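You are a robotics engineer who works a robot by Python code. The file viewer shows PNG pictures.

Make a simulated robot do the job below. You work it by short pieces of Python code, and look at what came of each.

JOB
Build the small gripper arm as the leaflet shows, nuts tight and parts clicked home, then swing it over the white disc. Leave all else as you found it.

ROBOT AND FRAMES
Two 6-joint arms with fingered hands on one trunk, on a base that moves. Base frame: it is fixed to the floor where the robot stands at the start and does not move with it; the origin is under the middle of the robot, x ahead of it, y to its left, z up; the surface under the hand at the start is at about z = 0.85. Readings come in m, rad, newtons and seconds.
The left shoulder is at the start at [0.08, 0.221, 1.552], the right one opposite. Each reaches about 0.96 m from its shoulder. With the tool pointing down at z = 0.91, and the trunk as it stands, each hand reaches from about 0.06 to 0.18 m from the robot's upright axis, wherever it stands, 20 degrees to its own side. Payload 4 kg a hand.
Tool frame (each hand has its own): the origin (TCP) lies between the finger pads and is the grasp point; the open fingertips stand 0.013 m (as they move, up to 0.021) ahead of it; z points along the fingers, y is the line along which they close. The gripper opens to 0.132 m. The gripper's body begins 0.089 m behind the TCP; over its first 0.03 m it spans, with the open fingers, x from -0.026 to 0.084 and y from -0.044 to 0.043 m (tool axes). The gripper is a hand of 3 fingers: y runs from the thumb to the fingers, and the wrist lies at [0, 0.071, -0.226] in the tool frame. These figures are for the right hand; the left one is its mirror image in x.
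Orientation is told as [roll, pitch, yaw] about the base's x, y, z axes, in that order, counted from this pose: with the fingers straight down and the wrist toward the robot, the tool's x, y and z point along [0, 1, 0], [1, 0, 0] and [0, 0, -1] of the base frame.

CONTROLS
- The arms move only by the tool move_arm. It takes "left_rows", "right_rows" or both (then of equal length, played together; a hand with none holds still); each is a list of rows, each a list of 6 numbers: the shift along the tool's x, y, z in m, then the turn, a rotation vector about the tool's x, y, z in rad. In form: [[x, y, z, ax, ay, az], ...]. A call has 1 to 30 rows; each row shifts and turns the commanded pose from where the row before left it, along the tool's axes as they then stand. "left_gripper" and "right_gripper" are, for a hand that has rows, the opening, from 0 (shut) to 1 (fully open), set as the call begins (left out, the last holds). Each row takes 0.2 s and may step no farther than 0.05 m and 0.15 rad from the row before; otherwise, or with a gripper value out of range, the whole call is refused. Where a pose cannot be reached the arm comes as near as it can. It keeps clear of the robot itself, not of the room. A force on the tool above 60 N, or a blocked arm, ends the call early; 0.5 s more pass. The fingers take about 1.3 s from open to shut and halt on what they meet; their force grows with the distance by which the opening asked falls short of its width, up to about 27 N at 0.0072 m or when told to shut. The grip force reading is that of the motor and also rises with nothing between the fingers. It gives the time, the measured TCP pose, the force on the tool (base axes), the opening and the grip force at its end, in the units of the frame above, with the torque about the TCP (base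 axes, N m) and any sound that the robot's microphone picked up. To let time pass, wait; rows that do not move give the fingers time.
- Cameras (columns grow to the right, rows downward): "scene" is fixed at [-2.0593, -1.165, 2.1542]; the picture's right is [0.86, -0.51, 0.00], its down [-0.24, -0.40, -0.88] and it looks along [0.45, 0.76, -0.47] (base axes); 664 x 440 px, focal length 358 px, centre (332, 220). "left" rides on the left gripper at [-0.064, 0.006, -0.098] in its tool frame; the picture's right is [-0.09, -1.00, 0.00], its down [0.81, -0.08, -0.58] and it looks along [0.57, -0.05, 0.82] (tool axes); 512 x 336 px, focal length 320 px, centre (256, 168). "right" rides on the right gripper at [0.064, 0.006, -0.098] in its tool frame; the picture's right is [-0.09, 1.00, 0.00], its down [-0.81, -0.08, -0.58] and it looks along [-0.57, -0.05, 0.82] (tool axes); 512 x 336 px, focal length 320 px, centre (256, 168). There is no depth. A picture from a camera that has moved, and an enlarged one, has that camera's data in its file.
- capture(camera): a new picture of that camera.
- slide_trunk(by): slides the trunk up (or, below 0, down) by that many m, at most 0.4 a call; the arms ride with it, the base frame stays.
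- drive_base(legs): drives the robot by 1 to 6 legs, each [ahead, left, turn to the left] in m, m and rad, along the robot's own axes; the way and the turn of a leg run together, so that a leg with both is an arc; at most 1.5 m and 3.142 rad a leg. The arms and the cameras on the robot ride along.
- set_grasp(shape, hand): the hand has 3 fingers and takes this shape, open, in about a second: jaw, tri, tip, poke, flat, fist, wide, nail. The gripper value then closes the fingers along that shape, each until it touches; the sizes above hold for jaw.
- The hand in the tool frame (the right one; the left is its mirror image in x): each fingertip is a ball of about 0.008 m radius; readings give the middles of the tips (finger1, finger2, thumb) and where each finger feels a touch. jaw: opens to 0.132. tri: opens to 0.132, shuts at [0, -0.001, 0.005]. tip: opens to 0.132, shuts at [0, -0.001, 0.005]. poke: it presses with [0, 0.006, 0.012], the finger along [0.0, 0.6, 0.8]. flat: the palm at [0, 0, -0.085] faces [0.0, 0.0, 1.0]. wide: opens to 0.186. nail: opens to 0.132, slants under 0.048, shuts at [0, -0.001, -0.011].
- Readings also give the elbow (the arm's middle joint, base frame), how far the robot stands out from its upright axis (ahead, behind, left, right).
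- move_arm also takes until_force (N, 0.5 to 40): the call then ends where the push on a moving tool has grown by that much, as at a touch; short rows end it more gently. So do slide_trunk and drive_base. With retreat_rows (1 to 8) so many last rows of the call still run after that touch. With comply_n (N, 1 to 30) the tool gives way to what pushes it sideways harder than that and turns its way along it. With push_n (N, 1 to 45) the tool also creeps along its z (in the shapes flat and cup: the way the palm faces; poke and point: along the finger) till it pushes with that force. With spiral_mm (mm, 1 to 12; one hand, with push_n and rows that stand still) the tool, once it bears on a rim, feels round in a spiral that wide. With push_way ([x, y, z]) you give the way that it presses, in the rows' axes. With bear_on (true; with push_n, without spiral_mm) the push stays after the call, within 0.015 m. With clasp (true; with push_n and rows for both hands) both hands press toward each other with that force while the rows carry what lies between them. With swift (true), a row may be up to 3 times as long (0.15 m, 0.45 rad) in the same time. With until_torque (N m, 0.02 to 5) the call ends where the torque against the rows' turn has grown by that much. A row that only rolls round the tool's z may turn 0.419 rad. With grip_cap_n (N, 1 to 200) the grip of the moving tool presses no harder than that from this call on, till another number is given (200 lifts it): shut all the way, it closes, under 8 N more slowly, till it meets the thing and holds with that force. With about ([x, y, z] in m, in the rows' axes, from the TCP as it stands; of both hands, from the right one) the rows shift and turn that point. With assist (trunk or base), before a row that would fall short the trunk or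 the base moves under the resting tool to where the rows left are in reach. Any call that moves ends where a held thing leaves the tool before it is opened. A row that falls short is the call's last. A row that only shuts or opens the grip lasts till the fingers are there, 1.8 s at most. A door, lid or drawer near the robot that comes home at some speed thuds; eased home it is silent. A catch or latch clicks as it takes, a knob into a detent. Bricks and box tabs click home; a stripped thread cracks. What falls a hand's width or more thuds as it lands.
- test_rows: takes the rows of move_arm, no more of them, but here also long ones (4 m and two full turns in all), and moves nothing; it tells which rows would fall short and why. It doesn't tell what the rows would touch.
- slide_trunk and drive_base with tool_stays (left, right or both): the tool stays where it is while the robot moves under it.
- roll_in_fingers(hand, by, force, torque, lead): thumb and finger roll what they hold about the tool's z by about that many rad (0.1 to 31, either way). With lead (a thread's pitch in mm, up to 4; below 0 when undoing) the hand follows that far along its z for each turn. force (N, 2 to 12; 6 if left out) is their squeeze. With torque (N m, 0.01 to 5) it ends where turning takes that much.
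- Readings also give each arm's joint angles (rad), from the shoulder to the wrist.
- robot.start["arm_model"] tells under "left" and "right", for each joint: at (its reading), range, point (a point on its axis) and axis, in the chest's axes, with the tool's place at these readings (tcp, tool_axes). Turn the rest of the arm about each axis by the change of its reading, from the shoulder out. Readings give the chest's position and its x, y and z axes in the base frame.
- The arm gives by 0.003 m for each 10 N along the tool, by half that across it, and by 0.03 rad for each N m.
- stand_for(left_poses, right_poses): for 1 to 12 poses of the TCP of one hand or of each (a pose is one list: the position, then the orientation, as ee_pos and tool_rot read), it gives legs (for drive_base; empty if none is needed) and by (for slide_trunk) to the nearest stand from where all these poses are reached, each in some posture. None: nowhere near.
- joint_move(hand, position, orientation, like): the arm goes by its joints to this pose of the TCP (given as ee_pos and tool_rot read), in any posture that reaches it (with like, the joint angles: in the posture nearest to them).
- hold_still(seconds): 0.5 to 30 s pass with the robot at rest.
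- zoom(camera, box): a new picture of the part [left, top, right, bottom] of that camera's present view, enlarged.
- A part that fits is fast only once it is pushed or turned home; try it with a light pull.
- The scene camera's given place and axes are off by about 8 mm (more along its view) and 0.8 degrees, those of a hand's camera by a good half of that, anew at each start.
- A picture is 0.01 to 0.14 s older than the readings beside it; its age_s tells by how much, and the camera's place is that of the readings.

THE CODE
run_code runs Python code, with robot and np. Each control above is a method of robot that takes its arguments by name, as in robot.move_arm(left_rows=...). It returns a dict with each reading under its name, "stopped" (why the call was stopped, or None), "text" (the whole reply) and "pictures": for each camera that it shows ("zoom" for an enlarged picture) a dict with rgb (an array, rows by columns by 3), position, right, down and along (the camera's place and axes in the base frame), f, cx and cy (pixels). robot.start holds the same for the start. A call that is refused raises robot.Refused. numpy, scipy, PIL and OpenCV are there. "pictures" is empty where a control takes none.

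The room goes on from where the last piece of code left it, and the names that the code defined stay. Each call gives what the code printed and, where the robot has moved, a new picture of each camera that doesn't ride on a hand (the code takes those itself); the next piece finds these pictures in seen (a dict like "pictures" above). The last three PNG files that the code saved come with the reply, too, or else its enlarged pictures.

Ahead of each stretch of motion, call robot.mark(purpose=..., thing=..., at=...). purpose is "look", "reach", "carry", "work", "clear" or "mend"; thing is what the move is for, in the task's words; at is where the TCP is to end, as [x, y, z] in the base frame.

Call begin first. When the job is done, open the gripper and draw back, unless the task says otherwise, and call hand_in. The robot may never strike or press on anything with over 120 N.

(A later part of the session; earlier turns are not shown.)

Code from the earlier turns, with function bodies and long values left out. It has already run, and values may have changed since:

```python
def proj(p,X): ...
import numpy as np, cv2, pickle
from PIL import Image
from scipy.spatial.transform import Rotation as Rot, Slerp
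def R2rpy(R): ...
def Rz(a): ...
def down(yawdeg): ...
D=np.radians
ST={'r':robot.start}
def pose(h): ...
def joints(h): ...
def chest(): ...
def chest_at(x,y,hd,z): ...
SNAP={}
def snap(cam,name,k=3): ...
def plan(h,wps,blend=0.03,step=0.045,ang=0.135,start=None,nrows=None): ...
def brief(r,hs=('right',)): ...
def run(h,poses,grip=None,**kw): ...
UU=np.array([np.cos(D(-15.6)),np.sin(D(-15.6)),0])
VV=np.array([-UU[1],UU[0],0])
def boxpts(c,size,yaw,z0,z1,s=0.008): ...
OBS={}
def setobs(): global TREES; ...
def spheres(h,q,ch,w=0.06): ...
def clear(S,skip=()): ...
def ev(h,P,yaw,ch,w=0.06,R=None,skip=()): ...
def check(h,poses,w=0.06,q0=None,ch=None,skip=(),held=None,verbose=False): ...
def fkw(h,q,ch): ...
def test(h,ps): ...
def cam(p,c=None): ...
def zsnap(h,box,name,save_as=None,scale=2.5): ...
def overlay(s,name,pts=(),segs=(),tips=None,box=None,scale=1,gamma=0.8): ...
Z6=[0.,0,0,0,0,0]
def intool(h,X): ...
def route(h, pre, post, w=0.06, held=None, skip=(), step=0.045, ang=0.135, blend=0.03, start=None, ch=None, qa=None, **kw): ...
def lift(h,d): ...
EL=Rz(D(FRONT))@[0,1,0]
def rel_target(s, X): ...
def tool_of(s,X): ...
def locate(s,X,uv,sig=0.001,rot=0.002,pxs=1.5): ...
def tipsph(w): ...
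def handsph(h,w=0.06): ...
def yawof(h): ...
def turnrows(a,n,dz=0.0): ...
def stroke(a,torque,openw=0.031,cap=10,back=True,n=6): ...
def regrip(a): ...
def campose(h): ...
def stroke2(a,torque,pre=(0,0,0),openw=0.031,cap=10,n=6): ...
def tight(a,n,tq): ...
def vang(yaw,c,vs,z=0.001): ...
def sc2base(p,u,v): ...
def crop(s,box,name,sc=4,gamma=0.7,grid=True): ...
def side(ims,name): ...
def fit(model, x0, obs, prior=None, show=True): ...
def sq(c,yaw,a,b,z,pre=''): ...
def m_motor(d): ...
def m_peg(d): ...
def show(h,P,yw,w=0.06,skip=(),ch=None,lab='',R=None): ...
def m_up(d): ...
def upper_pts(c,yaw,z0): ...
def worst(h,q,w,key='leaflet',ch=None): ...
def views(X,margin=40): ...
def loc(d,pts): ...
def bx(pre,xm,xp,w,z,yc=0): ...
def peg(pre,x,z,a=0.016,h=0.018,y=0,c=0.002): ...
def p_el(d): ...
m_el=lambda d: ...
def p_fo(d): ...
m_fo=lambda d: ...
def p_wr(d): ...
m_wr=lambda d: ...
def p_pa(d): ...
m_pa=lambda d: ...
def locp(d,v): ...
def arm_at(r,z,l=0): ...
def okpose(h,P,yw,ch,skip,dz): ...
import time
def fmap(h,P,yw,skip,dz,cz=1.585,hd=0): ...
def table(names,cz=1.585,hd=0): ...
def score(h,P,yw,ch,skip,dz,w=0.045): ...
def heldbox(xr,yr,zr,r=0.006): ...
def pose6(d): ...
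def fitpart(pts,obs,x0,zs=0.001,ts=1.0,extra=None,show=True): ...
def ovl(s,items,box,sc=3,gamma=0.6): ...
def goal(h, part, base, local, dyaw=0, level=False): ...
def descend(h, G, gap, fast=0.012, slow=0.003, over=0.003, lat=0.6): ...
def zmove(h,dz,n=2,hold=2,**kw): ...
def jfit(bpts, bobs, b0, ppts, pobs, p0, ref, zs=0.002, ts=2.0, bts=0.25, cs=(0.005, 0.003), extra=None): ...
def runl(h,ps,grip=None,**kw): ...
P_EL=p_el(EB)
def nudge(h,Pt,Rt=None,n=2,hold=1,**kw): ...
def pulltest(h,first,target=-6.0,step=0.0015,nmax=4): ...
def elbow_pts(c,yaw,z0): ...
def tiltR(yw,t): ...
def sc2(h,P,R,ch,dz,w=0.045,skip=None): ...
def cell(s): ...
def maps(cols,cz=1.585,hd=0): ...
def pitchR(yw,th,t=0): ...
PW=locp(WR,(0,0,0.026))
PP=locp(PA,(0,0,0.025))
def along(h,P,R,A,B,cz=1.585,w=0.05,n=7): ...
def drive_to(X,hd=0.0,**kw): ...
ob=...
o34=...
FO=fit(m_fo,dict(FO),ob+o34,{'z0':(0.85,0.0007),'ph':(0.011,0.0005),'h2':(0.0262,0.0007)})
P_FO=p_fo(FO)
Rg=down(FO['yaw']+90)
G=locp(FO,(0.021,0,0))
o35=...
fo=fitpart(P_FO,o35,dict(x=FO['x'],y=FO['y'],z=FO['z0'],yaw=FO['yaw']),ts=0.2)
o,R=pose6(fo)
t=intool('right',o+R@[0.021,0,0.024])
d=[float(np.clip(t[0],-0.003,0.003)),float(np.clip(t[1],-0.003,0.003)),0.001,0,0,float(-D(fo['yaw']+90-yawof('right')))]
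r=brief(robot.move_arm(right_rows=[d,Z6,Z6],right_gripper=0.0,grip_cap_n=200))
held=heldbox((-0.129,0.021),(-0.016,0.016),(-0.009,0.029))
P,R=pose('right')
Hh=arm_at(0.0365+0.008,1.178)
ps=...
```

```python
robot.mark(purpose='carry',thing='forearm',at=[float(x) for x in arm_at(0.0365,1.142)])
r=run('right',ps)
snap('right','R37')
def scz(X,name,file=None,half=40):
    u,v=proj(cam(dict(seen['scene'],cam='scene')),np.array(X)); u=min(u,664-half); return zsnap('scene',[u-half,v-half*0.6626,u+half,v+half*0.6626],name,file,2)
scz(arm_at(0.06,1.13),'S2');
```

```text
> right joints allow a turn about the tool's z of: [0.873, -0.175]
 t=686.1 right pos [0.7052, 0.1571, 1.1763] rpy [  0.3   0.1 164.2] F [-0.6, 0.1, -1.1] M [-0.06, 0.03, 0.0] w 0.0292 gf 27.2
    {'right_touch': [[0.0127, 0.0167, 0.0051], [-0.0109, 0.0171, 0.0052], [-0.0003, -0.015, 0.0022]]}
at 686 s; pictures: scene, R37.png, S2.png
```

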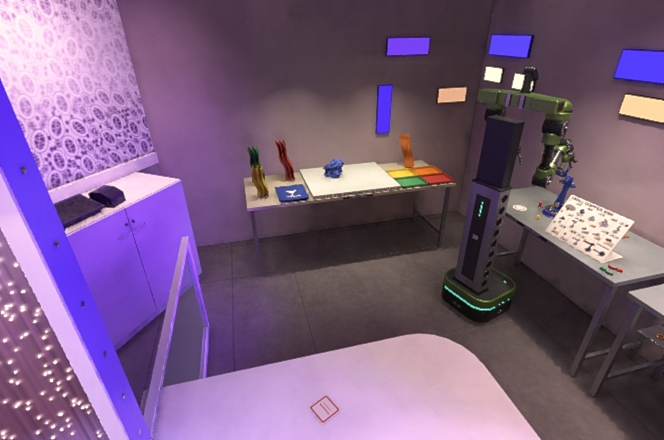

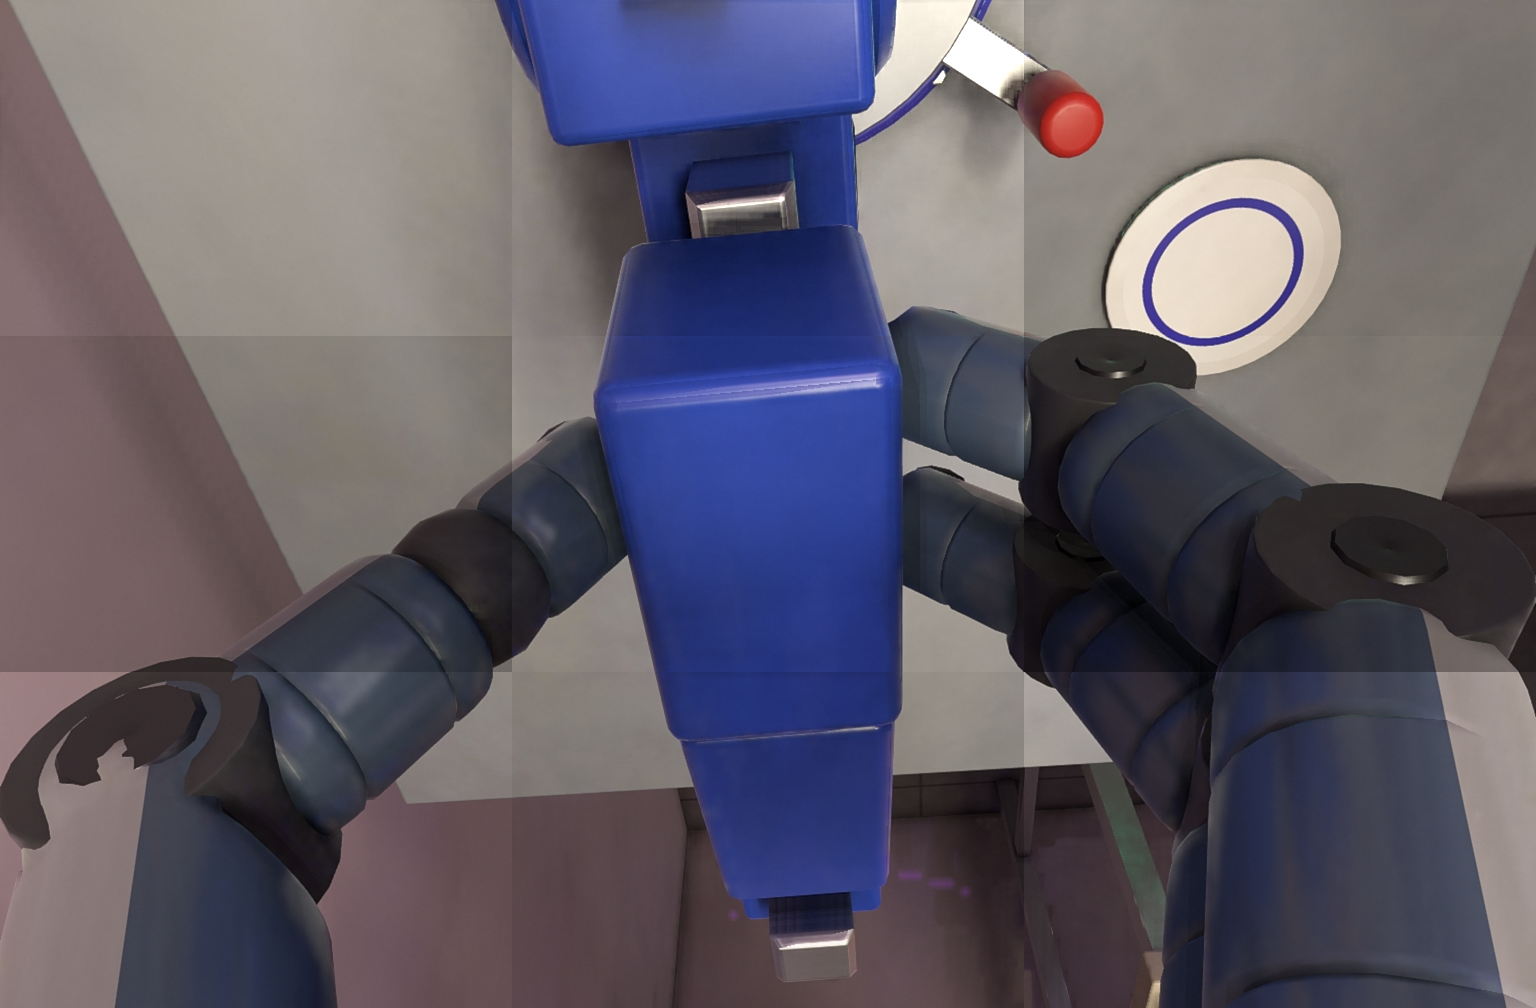

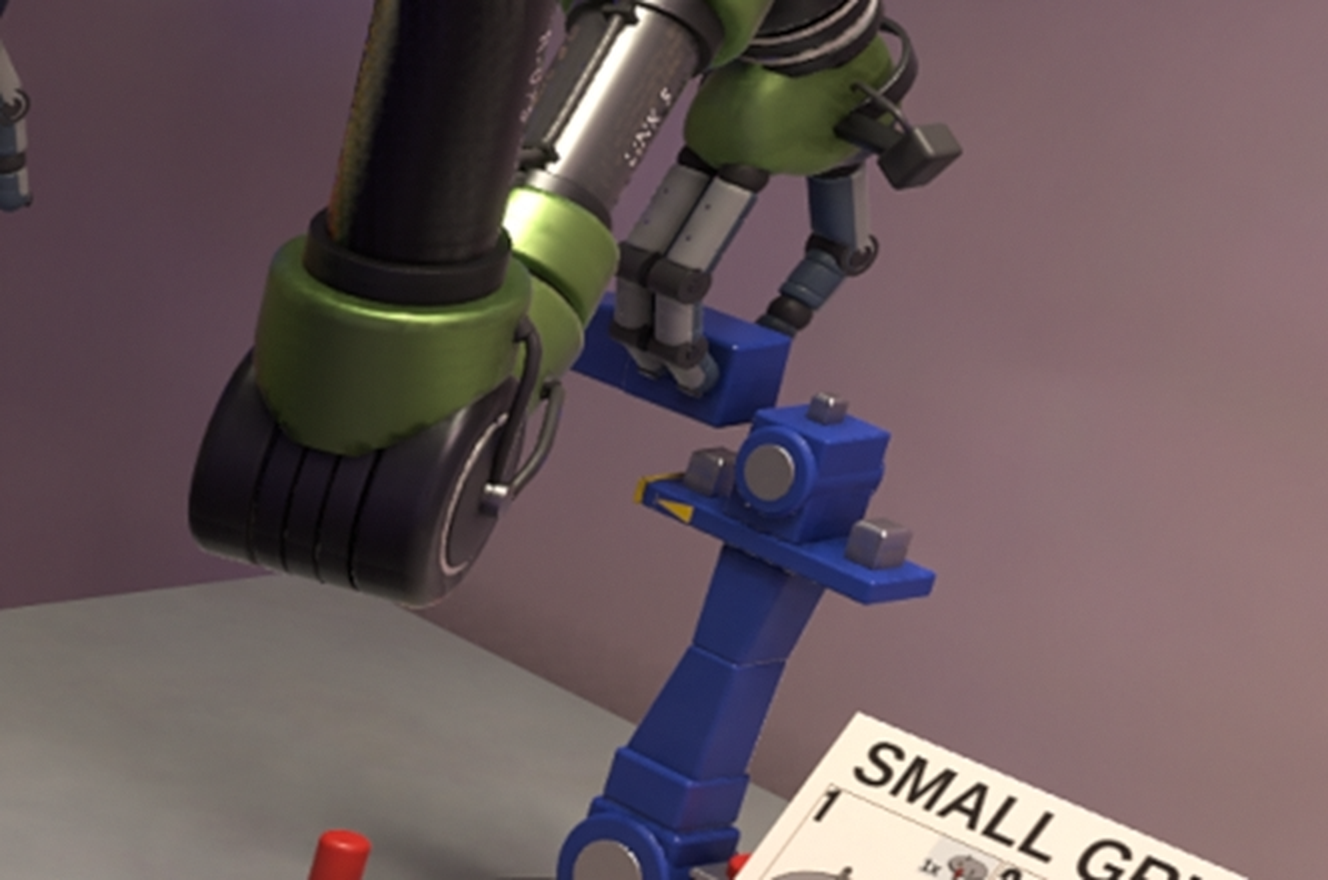

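```python
bo=[('R37',n,u,v) for n,u,v in [('tpm',553,148),('tpp',875,110),('fbmm',693,162),('fbmp',792,152),('ftmm',703,209),('ftmp',781,201)]]+[('S2',n,u,v) for n,u,v in [('ltc',829,399),('rtc',882,526),('ftc',715,453),('dl',770,472),('pmp',868,585),('bmp',863,604),('pmm',935,573)]]
po=[('R37',n,u,v) for n,u,v in [('bmm',626,247),('bmp',857,223),('tmm',594,391),('tmp',900,360),('tpm',671,742),('tpp',902,720),('epm',728,900),('epp',888,893),('ppm',746,919),('ppp',881,910),('ftmm',780,949),('ftmp',846,944),('ftpp',846,979),('ftpm',783,982)]]+[('S2',n,u,v) for n,u,v in [('bmp',720,427),('tmp',738,349),('tmm',794,335)]]
e0=arm_at(-0.0135,1.102); f0=arm_at(0.0235,1.148)
b,p,e=jfit(P_EL,bo,dict(x=e0[0],y=e0[1],z=e0[2],yaw=74.6),P_FO,po,dict(x=f0[0],y=f0[1],z=f0[2],yaw=74.2),['R37'],bts=0.3)
G=goal('right',p,b,(0.045-0.016,0,0.0113),level=True); print(G[0],np.degrees(R2rpy(G[1])),pose('right')[0])
```

```text
base {'x': 0.6906, 'y': 0.0976, 'z': 1.1033, 'yaw': 75.0204, 'ta': -0.8517, 'tb': 0.091} [5.3 2.4 0.9 0.6 2.3 1.5 1.4 0.9 1.7 1.4 1.9 0.3 0.8]
part {'x': 0.6996, 'y': 0.1338, 'z': 1.1499, 'yaw': 73.8022, 'ta': -2.6622, 'tb': -1.4345} [2.6 2.1 1.7 1.9 2.5 0.5 1.  6.9 2.5 0.9 2.4 2.1 2.1 3.2 2.2 1.4 2. ]
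part in base frame [0.0367 0.0006 0.0471] +- [0.0003 0.0003 0.0008] cam corr [[-9.  -2.3  2.6  0.9  1.1  3.2]] {}
[0.7039 0.1479 1.1415] [ -1.8285  -2.047  165.4655] [0.7052 0.1571 1.1763]
at 686 s; pictures: none, as the robot has not moved
```

```python
p1,p2=descend('right',G,0.0235,fast=0.005,lat=0.7)
check('right',p1+p2,0.029); test('right',p1+p2)
r=run('right',p1)
snap('right','R38'); scz(arm_at(0.06,1.13),'S3');
```

```text
right: 12 rows, ikerr 0.0000, margin 0.19 @1, clear 0.005 elbow @11, dq 0.04
  test: every row is in reach
  > right joints allow a turn about the tool's z of: [0.873, -0.175]
 t=687.0 right pos [0.7037, 0.1461, 1.1652] rpy [ -2.2  -2.  165.8] F [-0.2, -0.4, -1.9] M [-0.01, 0.02, 0.01] w 0.0292 gf 27.4
    {'right_touch': [[0.0115, 0.0173, 0.0051], [-0.0113, 0.0169, 0.0052], [0.0003, -0.0155, 0.003]]}
at 687 s; pictures: scene, R38.png, S3.png
```

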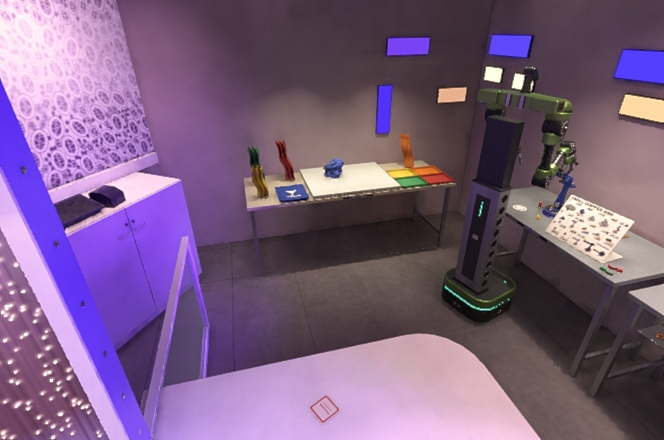

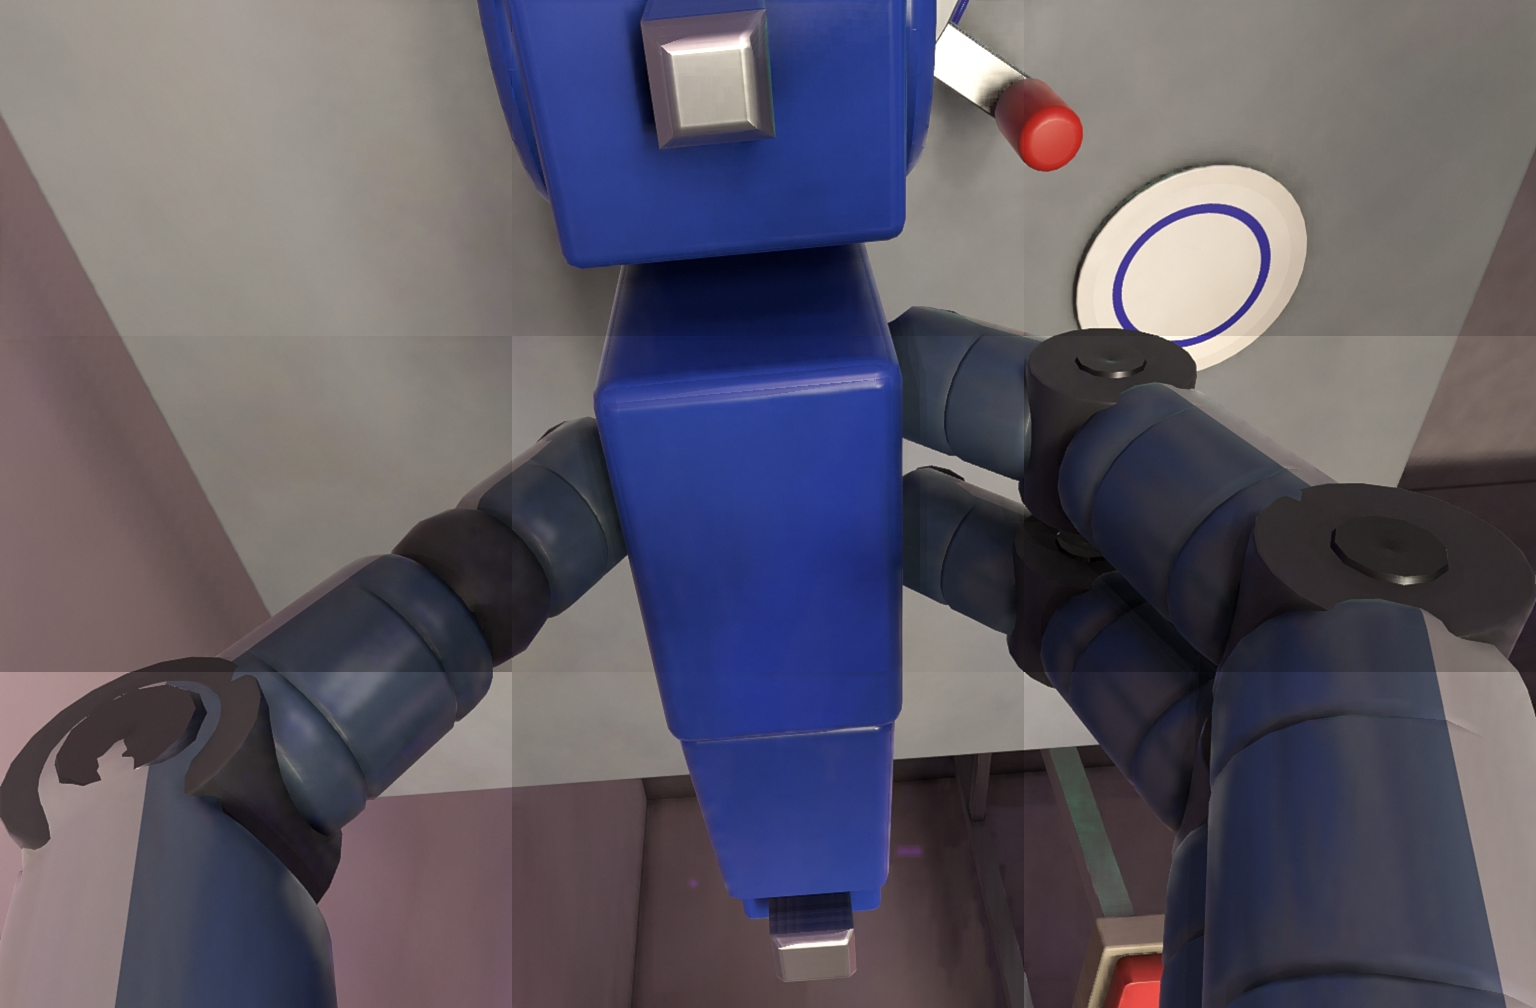

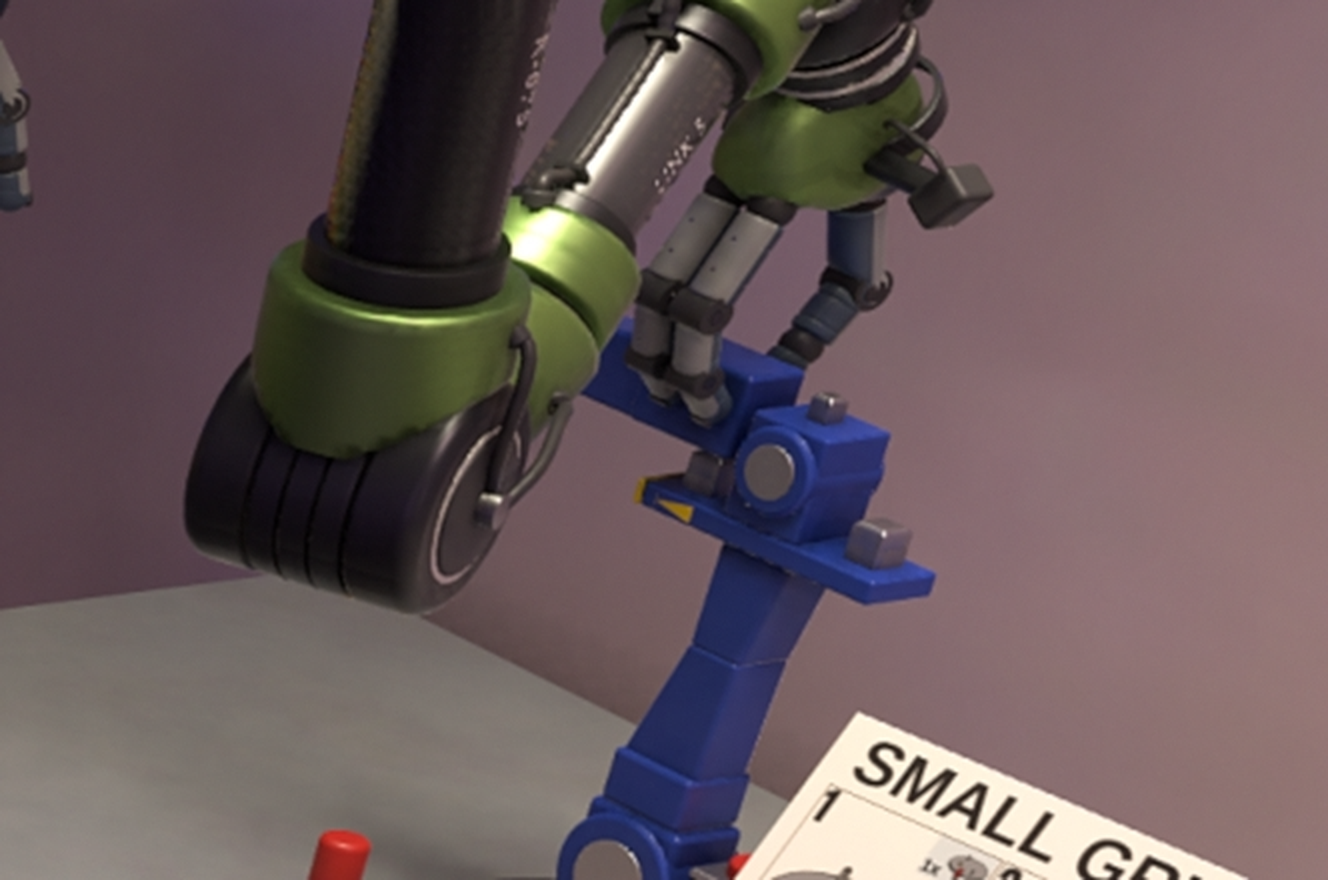

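```python
def rebase(pts,obs,prev,ts=0.1,zs=0.002,ys=0.4):
    return fitpart(pts,obs,dict(prev),zs=zs,ts=ts,extra={'yaw':(prev['yaw'],ys)})
def carried(p,s0,s1):
    # pose of a held part (fitted in picture s0) at the time of picture s1
    o,R=pose6(p); A=SNAP[s0]; B_=SNAP[s1]; dR=B_['R']@A['R'].T; o2=B_['P']+dR@(o-A['P']); R2=dR@R
    yw=np.degrees(np.arctan2(R2[1,0],R2[0,0])); v=np.degrees(Rot.from_matrix(R2@Rz(D(yw)).T).as_rotvec())
    return dict(x=o2[0],y=o2[1],z=o2[2],yaw=yw+v[2],ta=v[0],tb=v[1])
b37=b; p37=p
b=rebase(P_EL,[('R38',n,u,v) for n,u,v in [('tpm',567,271),('tpp',906,238),('ltc',711,90)]],b37); p=carried(p37,'R37','R38'); print(p)
ob_,Rb=pose6(b); print('rel',Rb.T@(pose6(p)[0]-ob_))
b2=rebase(P_EL,[('R37',n,u,v) for n,u,v in [('tpm',553,148),('tpp',875,110)]],b37); print('same two corners in R37',pose6(b2)[0]-pose6(b37)[0])
```

```text
{'ta': '-0.80(0.11)', 'tb': '0.09(0.10)', 'x': '0.6894(0.0001)', 'y': '0.0976(0.0002)', 'z': '1.1048(0.0004)', 'yaw': '75.23(0.20)'}
  res [1.1 0.9 1.4]
{'x': np.float64(0.6968740135849325), 'y': np.float64(0.12624756281558147), 'z': np.float64(1.1365269070653532), 'yaw': np.float64(75.22817924506612), 'ta': np.float64(0.2131842889559938), 'tb': np.float64(-0.06713879926229202)}
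rel [0.0292 0.     0.0321]
{'ta': '-0.85(0.10)', 'tb': '0.09(0.10)', 'x': '0.6905(0.0002)', 'y': '0.0971(0.0002)', 'z': '1.1057(0.0005)', 'yaw': '75.22(0.21)'}
  res [0.3 0.2]
same two corners in R37 [-0.0001 -0.0004  0.0025]
at 687 s; pictures: none, as the robot has not moved
```

```python
P,R=pose('right'); zg=P[2]-0.0235
ps=[(np.r_[P[:2],z],R) for z in np.linspace(P[2],zg-0.004,11)[1:]]
r=run('right',ps,until_force=9)
print('z above goal',r['right_ee_pos'][2]-zg)
scz(arm_at(0.06,1.13),'S3');
```

```text
STOPPED: stopped in row 10 (right hand): the force on the tool changed by as much as was asked; the commanded pose now lies on the row's line, as far along as the tool got
  > right joints allow a turn about the tool's z of: [0.873, -0.175]
  > heard: snap
  > stopped in row 10 (right hand): the force on the tool changed by as much as was asked; the commanded pose now lies on the row's line, as far along as the tool got
 t=689.8 right pos [0.7041, 0.147, 1.143] rpy [ -1.9  -2.  165.8] F [-2.1, 0.9, 1.3] M [-0.07, -0.05, -0.02] w 0.0296 gf 27.0
    {'right_touch': [[0.0122, 0.0169, 0.0044], [-0.0112, 0.0163, 0.0036], [0.0, -0.0143, 0.0031]]}
z above goal 0.0013000000000000789
at 690 s; pictures: scene, S3.png
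```

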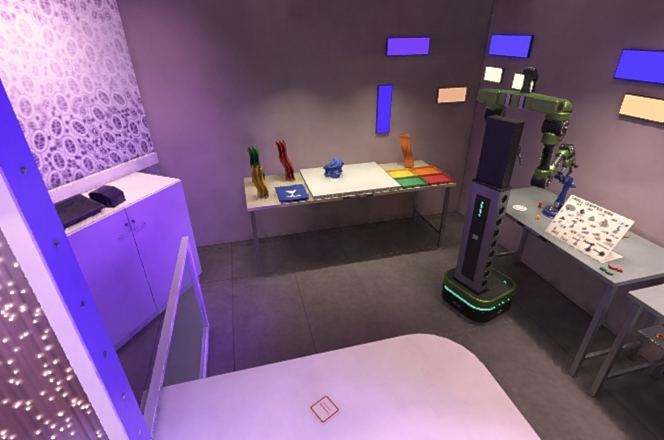

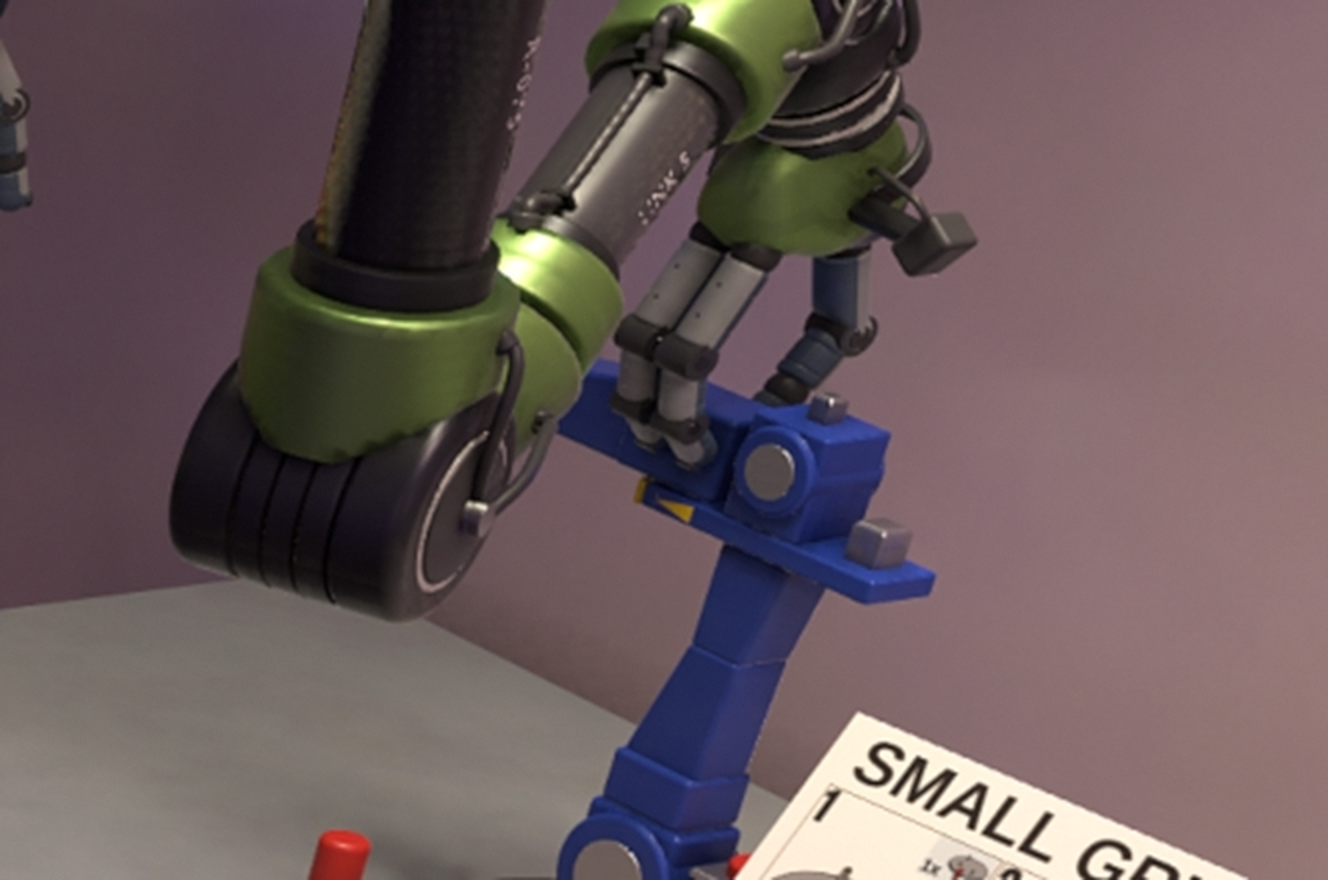

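```python
robot.mark(purpose='work',thing='forearm',at=[0.704,0.147,1.144])
r=zmove('right',0.0022,n=1,hold=3)
snap('right','R39'); Image.fromarray(SNAP['R39']['rgb'][::2,::2]).save('R39.png')
```

```text
> right joints allow a turn about the tool's z of: [0.873, -0.175]
 t=690.7 right pos [0.7041, 0.1469, 1.1435] rpy [ -2.2  -1.8 165.7] F [-2.6, 1.2, -3.3] M [-0.08, -0.06, -0.03] w 0.0286 gf 27.0
    {'right_mean force': [-1.8, 1.68, -2.42], 'right_touch': [[0.0117, 0.0169, 0.0036], [-0.0106, 0.0172, 0.0047], [0.0001, -0.015, 0.005]]}
at 691 s; pictures: scene, R39.png
```

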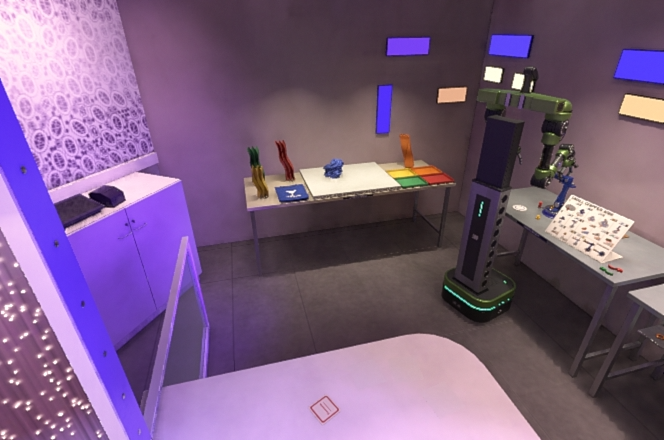

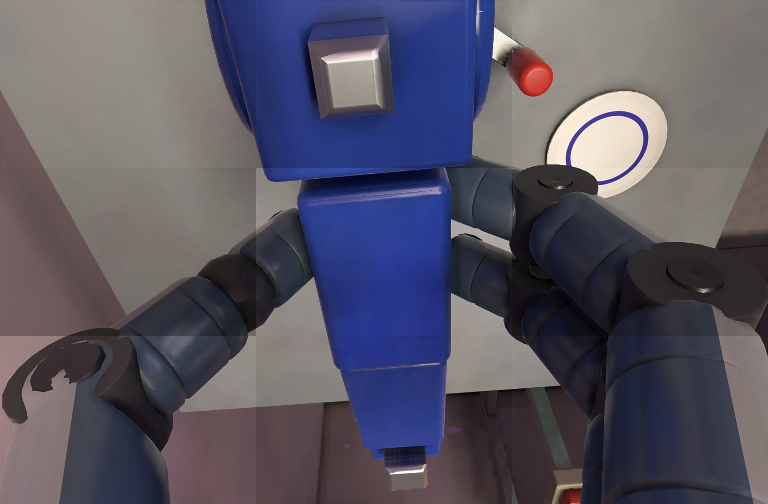

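```python
r=zmove('right',0.001,n=1,hold=3)
def fore_pts(r0,z0):
    return np.vstack([boxpts(arm_at(r0+0.0275,0),(0.055,0.0315),74.8,z0,z0+0.0378,0.005),boxpts(arm_at(r0+0.07,0),(0.03,0.03),74.8,z0,z0+0.036,0.005),boxpts(arm_at(r0+0.1,0),(0.03,0.03),74.8,z0,z0+0.031,0.005),boxpts(arm_at(r0+0.132,0),(0.035,0.0295),74.8,z0,z0+0.011,0.005),boxpts(arm_at(r0+0.135,0),(0.016,0.016),74.8,z0+0.011,z0+0.029,0.005)])
OBS['fore']=fore_pts(0.0145,1.114); setobs()
# small motor from earlier pictures
side([crop('R9',(670,625,860,870),None,3.4),crop('R33',(0,120,170,290),None,4.5)],'a.png')
```

```text
> right joints allow a turn about the tool's z of: [0.873, -0.175]
 t=691.6 right pos [0.7044, 0.1472, 1.1443] rpy [ -1.8  -1.9 165.9] F [-1.9, 1.2, -5.1] M [-0.05, -0.13, -0.03] w 0.0281 gf 26.9
    {'right_mean force': [-2.36, 1.67, -5.47], 'right_touch': [[0.0123, 0.0167, 0.0048], [-0.0102, 0.0164, 0.0041], [0.0004, -0.0154, 0.0046]]}
at 692 s; pictures: scene, a.png
```

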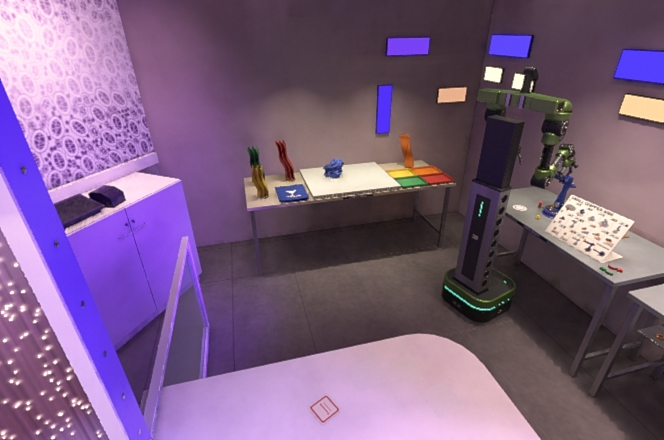

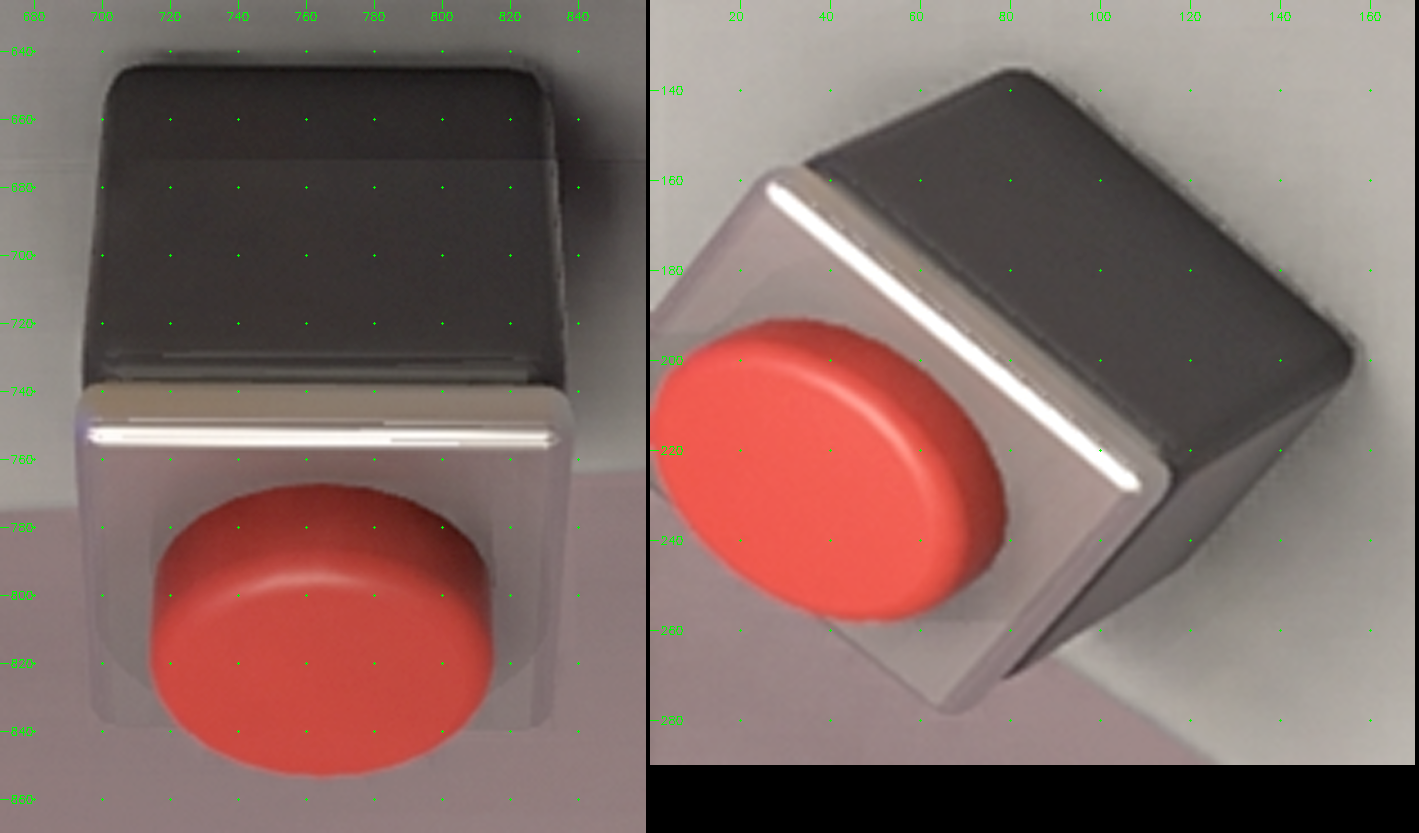

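```python
ob=[('R9',n,u,v) for n,u,v in [('tmm',692,751),('tmp',839,751),('tpp',833,840),('tpm',696,839),('bmm',702,644),('bmp',831,644),('cap',764.5,821)]]+[('R33',n,u,v) for n,u,v in [('tmm',25,158),('tmp',115,227),('tpp',67,281),('bmm',81,133),('bmp',159,198),('cap',34,227)]]
SM=fit(m_motor,dict(x=0.865,y=-0.255,yaw=-18,a=0.032,zt=0.89,zc=0.896,z0=0.85),ob,{'z0':(0.85,0.001)})
OBS['smotor']=boxpts((SM['x'],SM['y']),(0.033,0.033),SM['yaw'],0.85,SM['zc'],0.005); setobs()
PS=np.array([SM['x'],SM['y'],SM['zt']-0.007]); QS=arm_at(-0.0585,1.114+PS[2]-0.85); QW=arm_at(0.1495,1.151); QP=arm_at(0.1855,1.159)
def sv(s): return -9 if s is None else min(s[0]/0.1,(s[1]-0.42)/0.1,s[2]/0.02)
t0=time.time()
for u in (0.22,0.245,0.27):
    for v in (0.16,0.2,0.24,0.28):
        ch=chest_at(*(u*UU+v*VV)[:2],0,1.585)
        L=[sc2('right',PS,down(SM['yaw']+90),ch,(0,0.04),0.048,('smotor',)),sc2('right',PS,down(SM['yaw']+180),ch,(0,0.04),0.048,('smotor',)),sc2('right',QS,down(164.6),ch,(0,0.045)),sc2('right',PW,down(-84.2),ch,(0,0.04),0.045,('wrist',)),sc2('right',QW,down(164.6),ch,(0,0.04)),sc2('right',PP,down(55.8),ch,(0,0.035),0.066,('palm',)),sc2('right',QP,down(164.6),ch,(0,0.04))]
        print(u,v,' | '.join('%.2f %.2f %.3f'%tuple(s) if s else '      -        ' for s in L))
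print(time.time()-t0)
```

```text
{'x': '0.8636(0.0005)', 'y': '-0.2692(0.0002)', 'yaw': '-21.67(0.31)', 'a': '0.0318(0.0002)', 'zt': '0.8823(0.0004)', 'zc': '0.8888(0.0005)', 'z0': '0.8493(0.0006)'}
  res [1.  1.1 0.9 2.  0.8 1.2 0.5 1.6 2.3 0.3 2.2 1.9 1.8]
0.22 0.16       -         | 0.05 0.92 0.023 | 0.22 2.17 0.080 |       -         | 0.25 1.58 0.099 | 0.09 1.06 0.011 | 0.27 1.45 0.122
0.22 0.2       -         |       -         | 0.23 2.26 0.087 |       -         | 0.22 1.72 0.087 | 0.11 1.13 0.003 | 0.23 1.61 0.108
0.22 0.24       -         |       -         | 0.16 2.33 0.095 | 0.29 0.32 0.042 | 0.20 1.85 0.080 | 0.15 1.18 -0.003 | 0.20 1.75 0.100
0.22 0.28       -         | 0.04 0.85 0.023 | 0.09 2.39 0.106 | 0.42 0.46 0.042 | 0.19 1.97 0.079 | 0.20 1.22 -0.006 | 0.18 1.88 0.096
0.245 0.16 0.36 0.40 0.014 | 0.05 1.05 0.023 | 0.19 2.21 0.069 | 0.38 0.41 0.042 | 0.21 1.62 0.091 | 0.06 1.15 0.007 | 0.23 1.49 0.115
0.245 0.2 0.44 0.47 0.015 |       -         | 0.19 2.30 0.078 | 0.55 0.59 0.042 | 0.19 1.76 0.078 | 0.09 1.22 -0.001 | 0.20 1.65 0.101
0.245 0.24 0.45 0.49 0.017 |       -         | 0.11 2.37 0.091 | 0.49 0.67 0.042 | 0.17 1.89 0.071 | 0.13 1.27 -0.007 | 0.17 1.79 0.091
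0.245 0.28 0.42 0.46 0.018 | 0.06 0.99 0.023 | 0.04 2.44 0.103 | 0.43 0.73 0.042 | 0.16 2.01 0.068 | 0.18 1.31 -0.009 | 0.15 1.91 0.087
0.27 0.16 0.45 0.70 0.015 | 0.05 1.16 0.023 | 0.15 2.25 0.058 | 0.59 0.70 0.042 | 0.18 1.65 0.085 | 0.03 1.24 0.004 | 0.20 1.53 0.110
0.27 0.2 0.49 0.73 0.017 |       -         | 0.15 2.34 0.067 | 0.52 0.79 0.042 | 0.15 1.79 0.072 | 0.06 1.30 -0.003 | 0.16 1.68 0.095
0.27 0.24 0.53 0.74 0.018 |       -         | 0.07 2.41 0.083 | 0.46 0.85 0.042 | 0.13 1.92 0.063 | 0.11 1.35 -0.008 | 0.13 1.82 0.085
0.27 0.28 0.59 0.73 0.020 | 0.07 1.10 0.023 |       -         | 0.40 0.89 0.042 | 0.12 2.04 0.059 | 0.17 1.38 -0.012 | 0.12 1.95 0.080
2.6271090507507324
at 692 s; pictures: none, as the robot has not moved
```

```python
C2=0.258*UU+0.2*VV; b0=np.array(ST['r']['robot x, y, heading']); dv=np.r_[C2[:2]-b0[:2],0]; print(dv)
ys=SM['yaw']+90; HS_=PS+[0,0,0.05]-0.012*UU
P,R=pose('right')
rel=[(P-[0,0,0.002],R),(P+[0,0,0.008],R),(P+[0,0,0.028],down(164.8))]
def ridecheck(h,q,w,dv,n=6,held=None):
    out=[]
    for t in np.linspace(0,1,n):
        ch=(chest()[0]+dv*t,chest()[1]); a,H=spheres(h,q,ch,w); c=min(clear(a),clear(H))
        if held is not None:
            P,R=fkw(h,q,ch); Hh=held.copy(); Hh[:,:3]=Hh[:,:3]@R.T+P; c=min(c,clear(Hh))
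        out.append('%.3f %s'%c)
    print(h,'ride',out)
ps=route('right',[(rel[-1][0]+[0,0,0.012]-0.005*EL,down(164)),(arm_at(0.04,1.19,-0.075),down(155))],[(HS_-dv,down(ys))],w=0.048,start=rel[-1],ang=0.14,cp=0.045)
q=check('right',rel+ps,0.048,verbose=True); test('right',rel+ps)
ridecheck('right',q,0.048,dv); ridecheck('left',joints('left'),0.132,dv)
```

```text
[ 0.0587 -0.2068  0.    ]
0 [0.7044 0.1472 1.1423] [-0.13 -0.05  0.    2.23 -0.21 -1.55 -2.81] m0.20 c0.006 fore e0.0000
1 [0.7044 0.1472 1.1523] [-0.13 -0.04  0.    2.25 -0.21 -1.58 -2.81] m0.19 c0.006 fore e0.0000
2 [0.7044 0.1472 1.1723] [-0.16 -0.02  0.    2.29 -0.28 -1.63 -2.81] m0.19 c0.013 fore e0.0000
3 [0.725  0.1425 1.1838] [-0.15  0.06  0.    2.25 -0.3  -1.66 -2.79] m0.21 c0.017 elbow e0.0000
4 [0.7672 0.1327 1.1878] [-0.12  0.17  0.    2.12 -0.35 -1.66 -2.73] m0.27 c0.026 fore e0.0000
5 [0.7943 0.1184 1.1811] [-0.11  0.22  0.    2.02 -0.44 -1.64 -2.63] m0.36 c0.041 elbow e0.0000
6 [0.8097 0.0959 1.1722] [-0.08  0.25  0.    1.94 -0.51 -1.63 -2.55] m0.37 c0.050 elbow e0.0000
7 [0.8192 0.0656 1.1634] [-0.02  0.28  0.    1.87 -0.54 -1.63 -2.47] m0.37 c0.061 elbow e0.0000
8 [0.8225 0.0323 1.1536] [ 0.06  0.3   0.    1.81 -0.54 -1.64 -2.4 ] m0.37 c0.073 elbow e0.0000
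9 [0.8212 0.0003 1.1419] [ 0.13  0.32  0.    1.76 -0.53 -1.65 -2.33] m0.35 c0.071 elbow e0.0000
10 [ 0.8172 -0.0277  1.1277] [ 0.21  0.33  0.    1.71 -0.51 -1.66 -2.25] m0.34 c0.072 elbow e0.0000
11 [ 0.8125 -0.0506  1.11  ] [ 0.27  0.34  0.    1.65 -0.49 -1.67 -2.17] m0.34 c0.073 elbow e0.0000
12 [ 0.8083 -0.0675  1.0877] [ 0.31  0.35  0.    1.57 -0.48 -1.67 -2.06] m0.34 c0.074 elbow e0.0000
13 [ 0.8051 -0.0779  1.0591] [ 0.34  0.35  0.    1.48 -0.49 -1.66 -1.94] m0.35 c0.071 elbow e0.0000
14 [ 0.8026 -0.0807  1.0224] [ 0.34  0.36  0.    1.36 -0.52 -1.64 -1.78] m0.37 c0.060 elbow e0.0000
15 [ 0.7995 -0.0751  0.9794] [ 0.3   0.37  0.    1.22 -0.58 -1.6  -1.59] m0.40 c0.039 elbow e0.0000
16 [ 0.7958 -0.0655  0.9437] [ 0.25  0.38  0.    1.09 -0.65 -1.57 -1.42] m0.44 c0.013 elbow e0.0000
17 [ 0.7934 -0.0591  0.9253] [ 0.22  0.38  0.    1.01 -0.69 -1.55 -1.33] m0.46 c-0.003 elbow e0.0000
right: 18 rows, ikerr 0.0000, margin 0.19 @1, clear -0.003 elbow @17, dq 0.19
  test: every row is in reach
right ride ['-0.003 elbow', '0.021 elbow', '0.029 palm', '0.032 palm', '0.030 smotor', '0.023 wall']
left ride ['0.257 wall', '0.235 wall', '0.212 wall', '0.190 wall', '0.168 wall', '0.145 wall']
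at 692 s; pictures: scene
```

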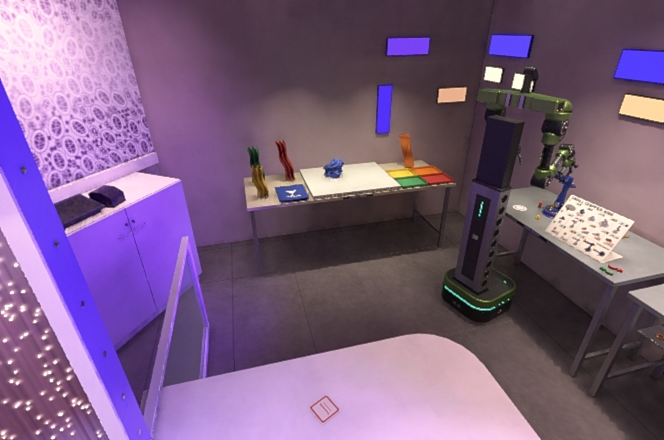

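```python
import inspect
import io, contextlib
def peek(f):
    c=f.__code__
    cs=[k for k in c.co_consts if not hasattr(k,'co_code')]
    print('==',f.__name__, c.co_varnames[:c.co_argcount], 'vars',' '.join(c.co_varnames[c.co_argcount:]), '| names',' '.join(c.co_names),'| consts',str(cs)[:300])
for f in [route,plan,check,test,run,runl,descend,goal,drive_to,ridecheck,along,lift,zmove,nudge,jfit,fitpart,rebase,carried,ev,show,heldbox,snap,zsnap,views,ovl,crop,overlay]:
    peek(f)
```

```text
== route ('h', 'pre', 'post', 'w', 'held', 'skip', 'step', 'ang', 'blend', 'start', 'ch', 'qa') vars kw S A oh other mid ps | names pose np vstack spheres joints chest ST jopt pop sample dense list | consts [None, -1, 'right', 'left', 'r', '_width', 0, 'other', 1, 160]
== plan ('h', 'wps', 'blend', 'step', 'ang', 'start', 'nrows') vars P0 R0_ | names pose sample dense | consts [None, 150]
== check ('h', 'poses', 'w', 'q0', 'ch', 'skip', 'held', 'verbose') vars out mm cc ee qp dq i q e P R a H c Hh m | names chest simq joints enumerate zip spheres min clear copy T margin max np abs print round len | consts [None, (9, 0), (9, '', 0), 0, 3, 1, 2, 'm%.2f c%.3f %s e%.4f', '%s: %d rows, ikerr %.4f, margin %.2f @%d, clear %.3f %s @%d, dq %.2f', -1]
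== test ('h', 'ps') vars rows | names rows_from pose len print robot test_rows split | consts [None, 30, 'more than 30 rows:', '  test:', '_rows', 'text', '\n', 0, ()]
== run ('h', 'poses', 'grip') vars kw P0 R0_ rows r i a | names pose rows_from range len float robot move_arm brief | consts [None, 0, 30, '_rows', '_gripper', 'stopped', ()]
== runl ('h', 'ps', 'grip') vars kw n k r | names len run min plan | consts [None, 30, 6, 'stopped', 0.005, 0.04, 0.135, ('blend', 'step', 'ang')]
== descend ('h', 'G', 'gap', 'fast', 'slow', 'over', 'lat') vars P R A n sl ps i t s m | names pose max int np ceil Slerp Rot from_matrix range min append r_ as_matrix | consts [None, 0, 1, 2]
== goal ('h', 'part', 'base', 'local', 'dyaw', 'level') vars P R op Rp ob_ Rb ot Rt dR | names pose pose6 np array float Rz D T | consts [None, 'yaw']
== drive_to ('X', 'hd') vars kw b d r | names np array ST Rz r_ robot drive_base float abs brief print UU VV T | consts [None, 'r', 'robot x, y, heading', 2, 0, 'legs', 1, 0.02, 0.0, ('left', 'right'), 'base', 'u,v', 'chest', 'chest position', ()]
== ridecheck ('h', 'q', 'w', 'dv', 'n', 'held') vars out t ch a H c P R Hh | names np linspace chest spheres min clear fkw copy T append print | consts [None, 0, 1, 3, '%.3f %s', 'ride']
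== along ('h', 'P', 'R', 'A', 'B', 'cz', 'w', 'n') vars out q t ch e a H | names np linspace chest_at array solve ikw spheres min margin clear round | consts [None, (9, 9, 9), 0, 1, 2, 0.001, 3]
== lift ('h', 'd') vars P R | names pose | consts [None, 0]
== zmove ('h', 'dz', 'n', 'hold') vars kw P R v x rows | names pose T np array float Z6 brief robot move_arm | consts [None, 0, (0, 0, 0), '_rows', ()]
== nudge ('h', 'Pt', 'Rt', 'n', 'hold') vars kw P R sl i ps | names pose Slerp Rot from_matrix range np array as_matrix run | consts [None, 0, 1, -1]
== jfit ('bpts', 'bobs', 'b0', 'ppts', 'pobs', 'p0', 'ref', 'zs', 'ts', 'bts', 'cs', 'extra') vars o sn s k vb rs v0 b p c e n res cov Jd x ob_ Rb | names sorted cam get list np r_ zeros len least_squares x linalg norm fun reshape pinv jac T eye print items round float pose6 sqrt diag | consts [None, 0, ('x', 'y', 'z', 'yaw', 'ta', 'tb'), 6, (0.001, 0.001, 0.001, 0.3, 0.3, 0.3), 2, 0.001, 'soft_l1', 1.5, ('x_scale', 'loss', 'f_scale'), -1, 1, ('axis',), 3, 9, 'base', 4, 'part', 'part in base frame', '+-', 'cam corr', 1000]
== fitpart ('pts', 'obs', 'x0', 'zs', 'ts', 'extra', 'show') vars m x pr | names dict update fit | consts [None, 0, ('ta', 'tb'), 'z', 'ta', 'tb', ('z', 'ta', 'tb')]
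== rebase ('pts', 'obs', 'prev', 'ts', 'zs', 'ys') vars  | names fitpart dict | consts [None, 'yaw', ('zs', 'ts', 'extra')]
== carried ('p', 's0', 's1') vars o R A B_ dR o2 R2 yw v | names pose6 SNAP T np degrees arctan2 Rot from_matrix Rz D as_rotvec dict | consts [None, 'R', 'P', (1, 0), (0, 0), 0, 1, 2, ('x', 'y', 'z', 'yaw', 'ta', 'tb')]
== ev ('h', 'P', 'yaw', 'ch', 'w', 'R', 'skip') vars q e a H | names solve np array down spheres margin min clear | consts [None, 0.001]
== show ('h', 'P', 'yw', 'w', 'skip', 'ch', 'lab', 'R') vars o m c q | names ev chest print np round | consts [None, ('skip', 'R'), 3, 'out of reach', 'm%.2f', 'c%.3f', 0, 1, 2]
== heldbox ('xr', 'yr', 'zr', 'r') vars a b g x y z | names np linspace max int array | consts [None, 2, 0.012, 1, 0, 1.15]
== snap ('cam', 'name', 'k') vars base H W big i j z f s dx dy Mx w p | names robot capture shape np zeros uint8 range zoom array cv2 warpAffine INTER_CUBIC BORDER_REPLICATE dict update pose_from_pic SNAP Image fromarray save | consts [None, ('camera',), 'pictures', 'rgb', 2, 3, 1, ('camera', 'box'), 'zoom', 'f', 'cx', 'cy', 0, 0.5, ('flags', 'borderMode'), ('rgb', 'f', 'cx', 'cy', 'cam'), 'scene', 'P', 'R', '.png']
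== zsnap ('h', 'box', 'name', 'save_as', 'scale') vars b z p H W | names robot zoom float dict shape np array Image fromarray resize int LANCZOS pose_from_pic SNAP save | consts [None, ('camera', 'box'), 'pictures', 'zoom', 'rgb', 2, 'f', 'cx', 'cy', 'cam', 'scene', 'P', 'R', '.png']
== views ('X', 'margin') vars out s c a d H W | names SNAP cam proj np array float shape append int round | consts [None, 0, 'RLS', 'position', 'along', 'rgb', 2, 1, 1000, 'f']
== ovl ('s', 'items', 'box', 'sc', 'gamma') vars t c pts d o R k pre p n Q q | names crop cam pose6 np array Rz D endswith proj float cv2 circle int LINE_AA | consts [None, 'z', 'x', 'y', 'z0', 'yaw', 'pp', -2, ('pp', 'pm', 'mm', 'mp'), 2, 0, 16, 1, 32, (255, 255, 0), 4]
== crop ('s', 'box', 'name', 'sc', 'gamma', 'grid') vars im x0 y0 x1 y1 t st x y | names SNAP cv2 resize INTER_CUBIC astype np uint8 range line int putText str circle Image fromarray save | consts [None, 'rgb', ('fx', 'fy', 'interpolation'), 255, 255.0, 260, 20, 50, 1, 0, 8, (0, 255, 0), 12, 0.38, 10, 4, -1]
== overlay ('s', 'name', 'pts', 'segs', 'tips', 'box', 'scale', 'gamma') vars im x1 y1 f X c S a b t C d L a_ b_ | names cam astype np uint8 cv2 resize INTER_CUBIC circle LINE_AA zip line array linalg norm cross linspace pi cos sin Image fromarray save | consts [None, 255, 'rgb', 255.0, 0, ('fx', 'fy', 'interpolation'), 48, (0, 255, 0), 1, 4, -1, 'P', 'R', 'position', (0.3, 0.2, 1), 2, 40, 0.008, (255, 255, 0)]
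at 692 s; pictures: none, as the robot has not moved
```

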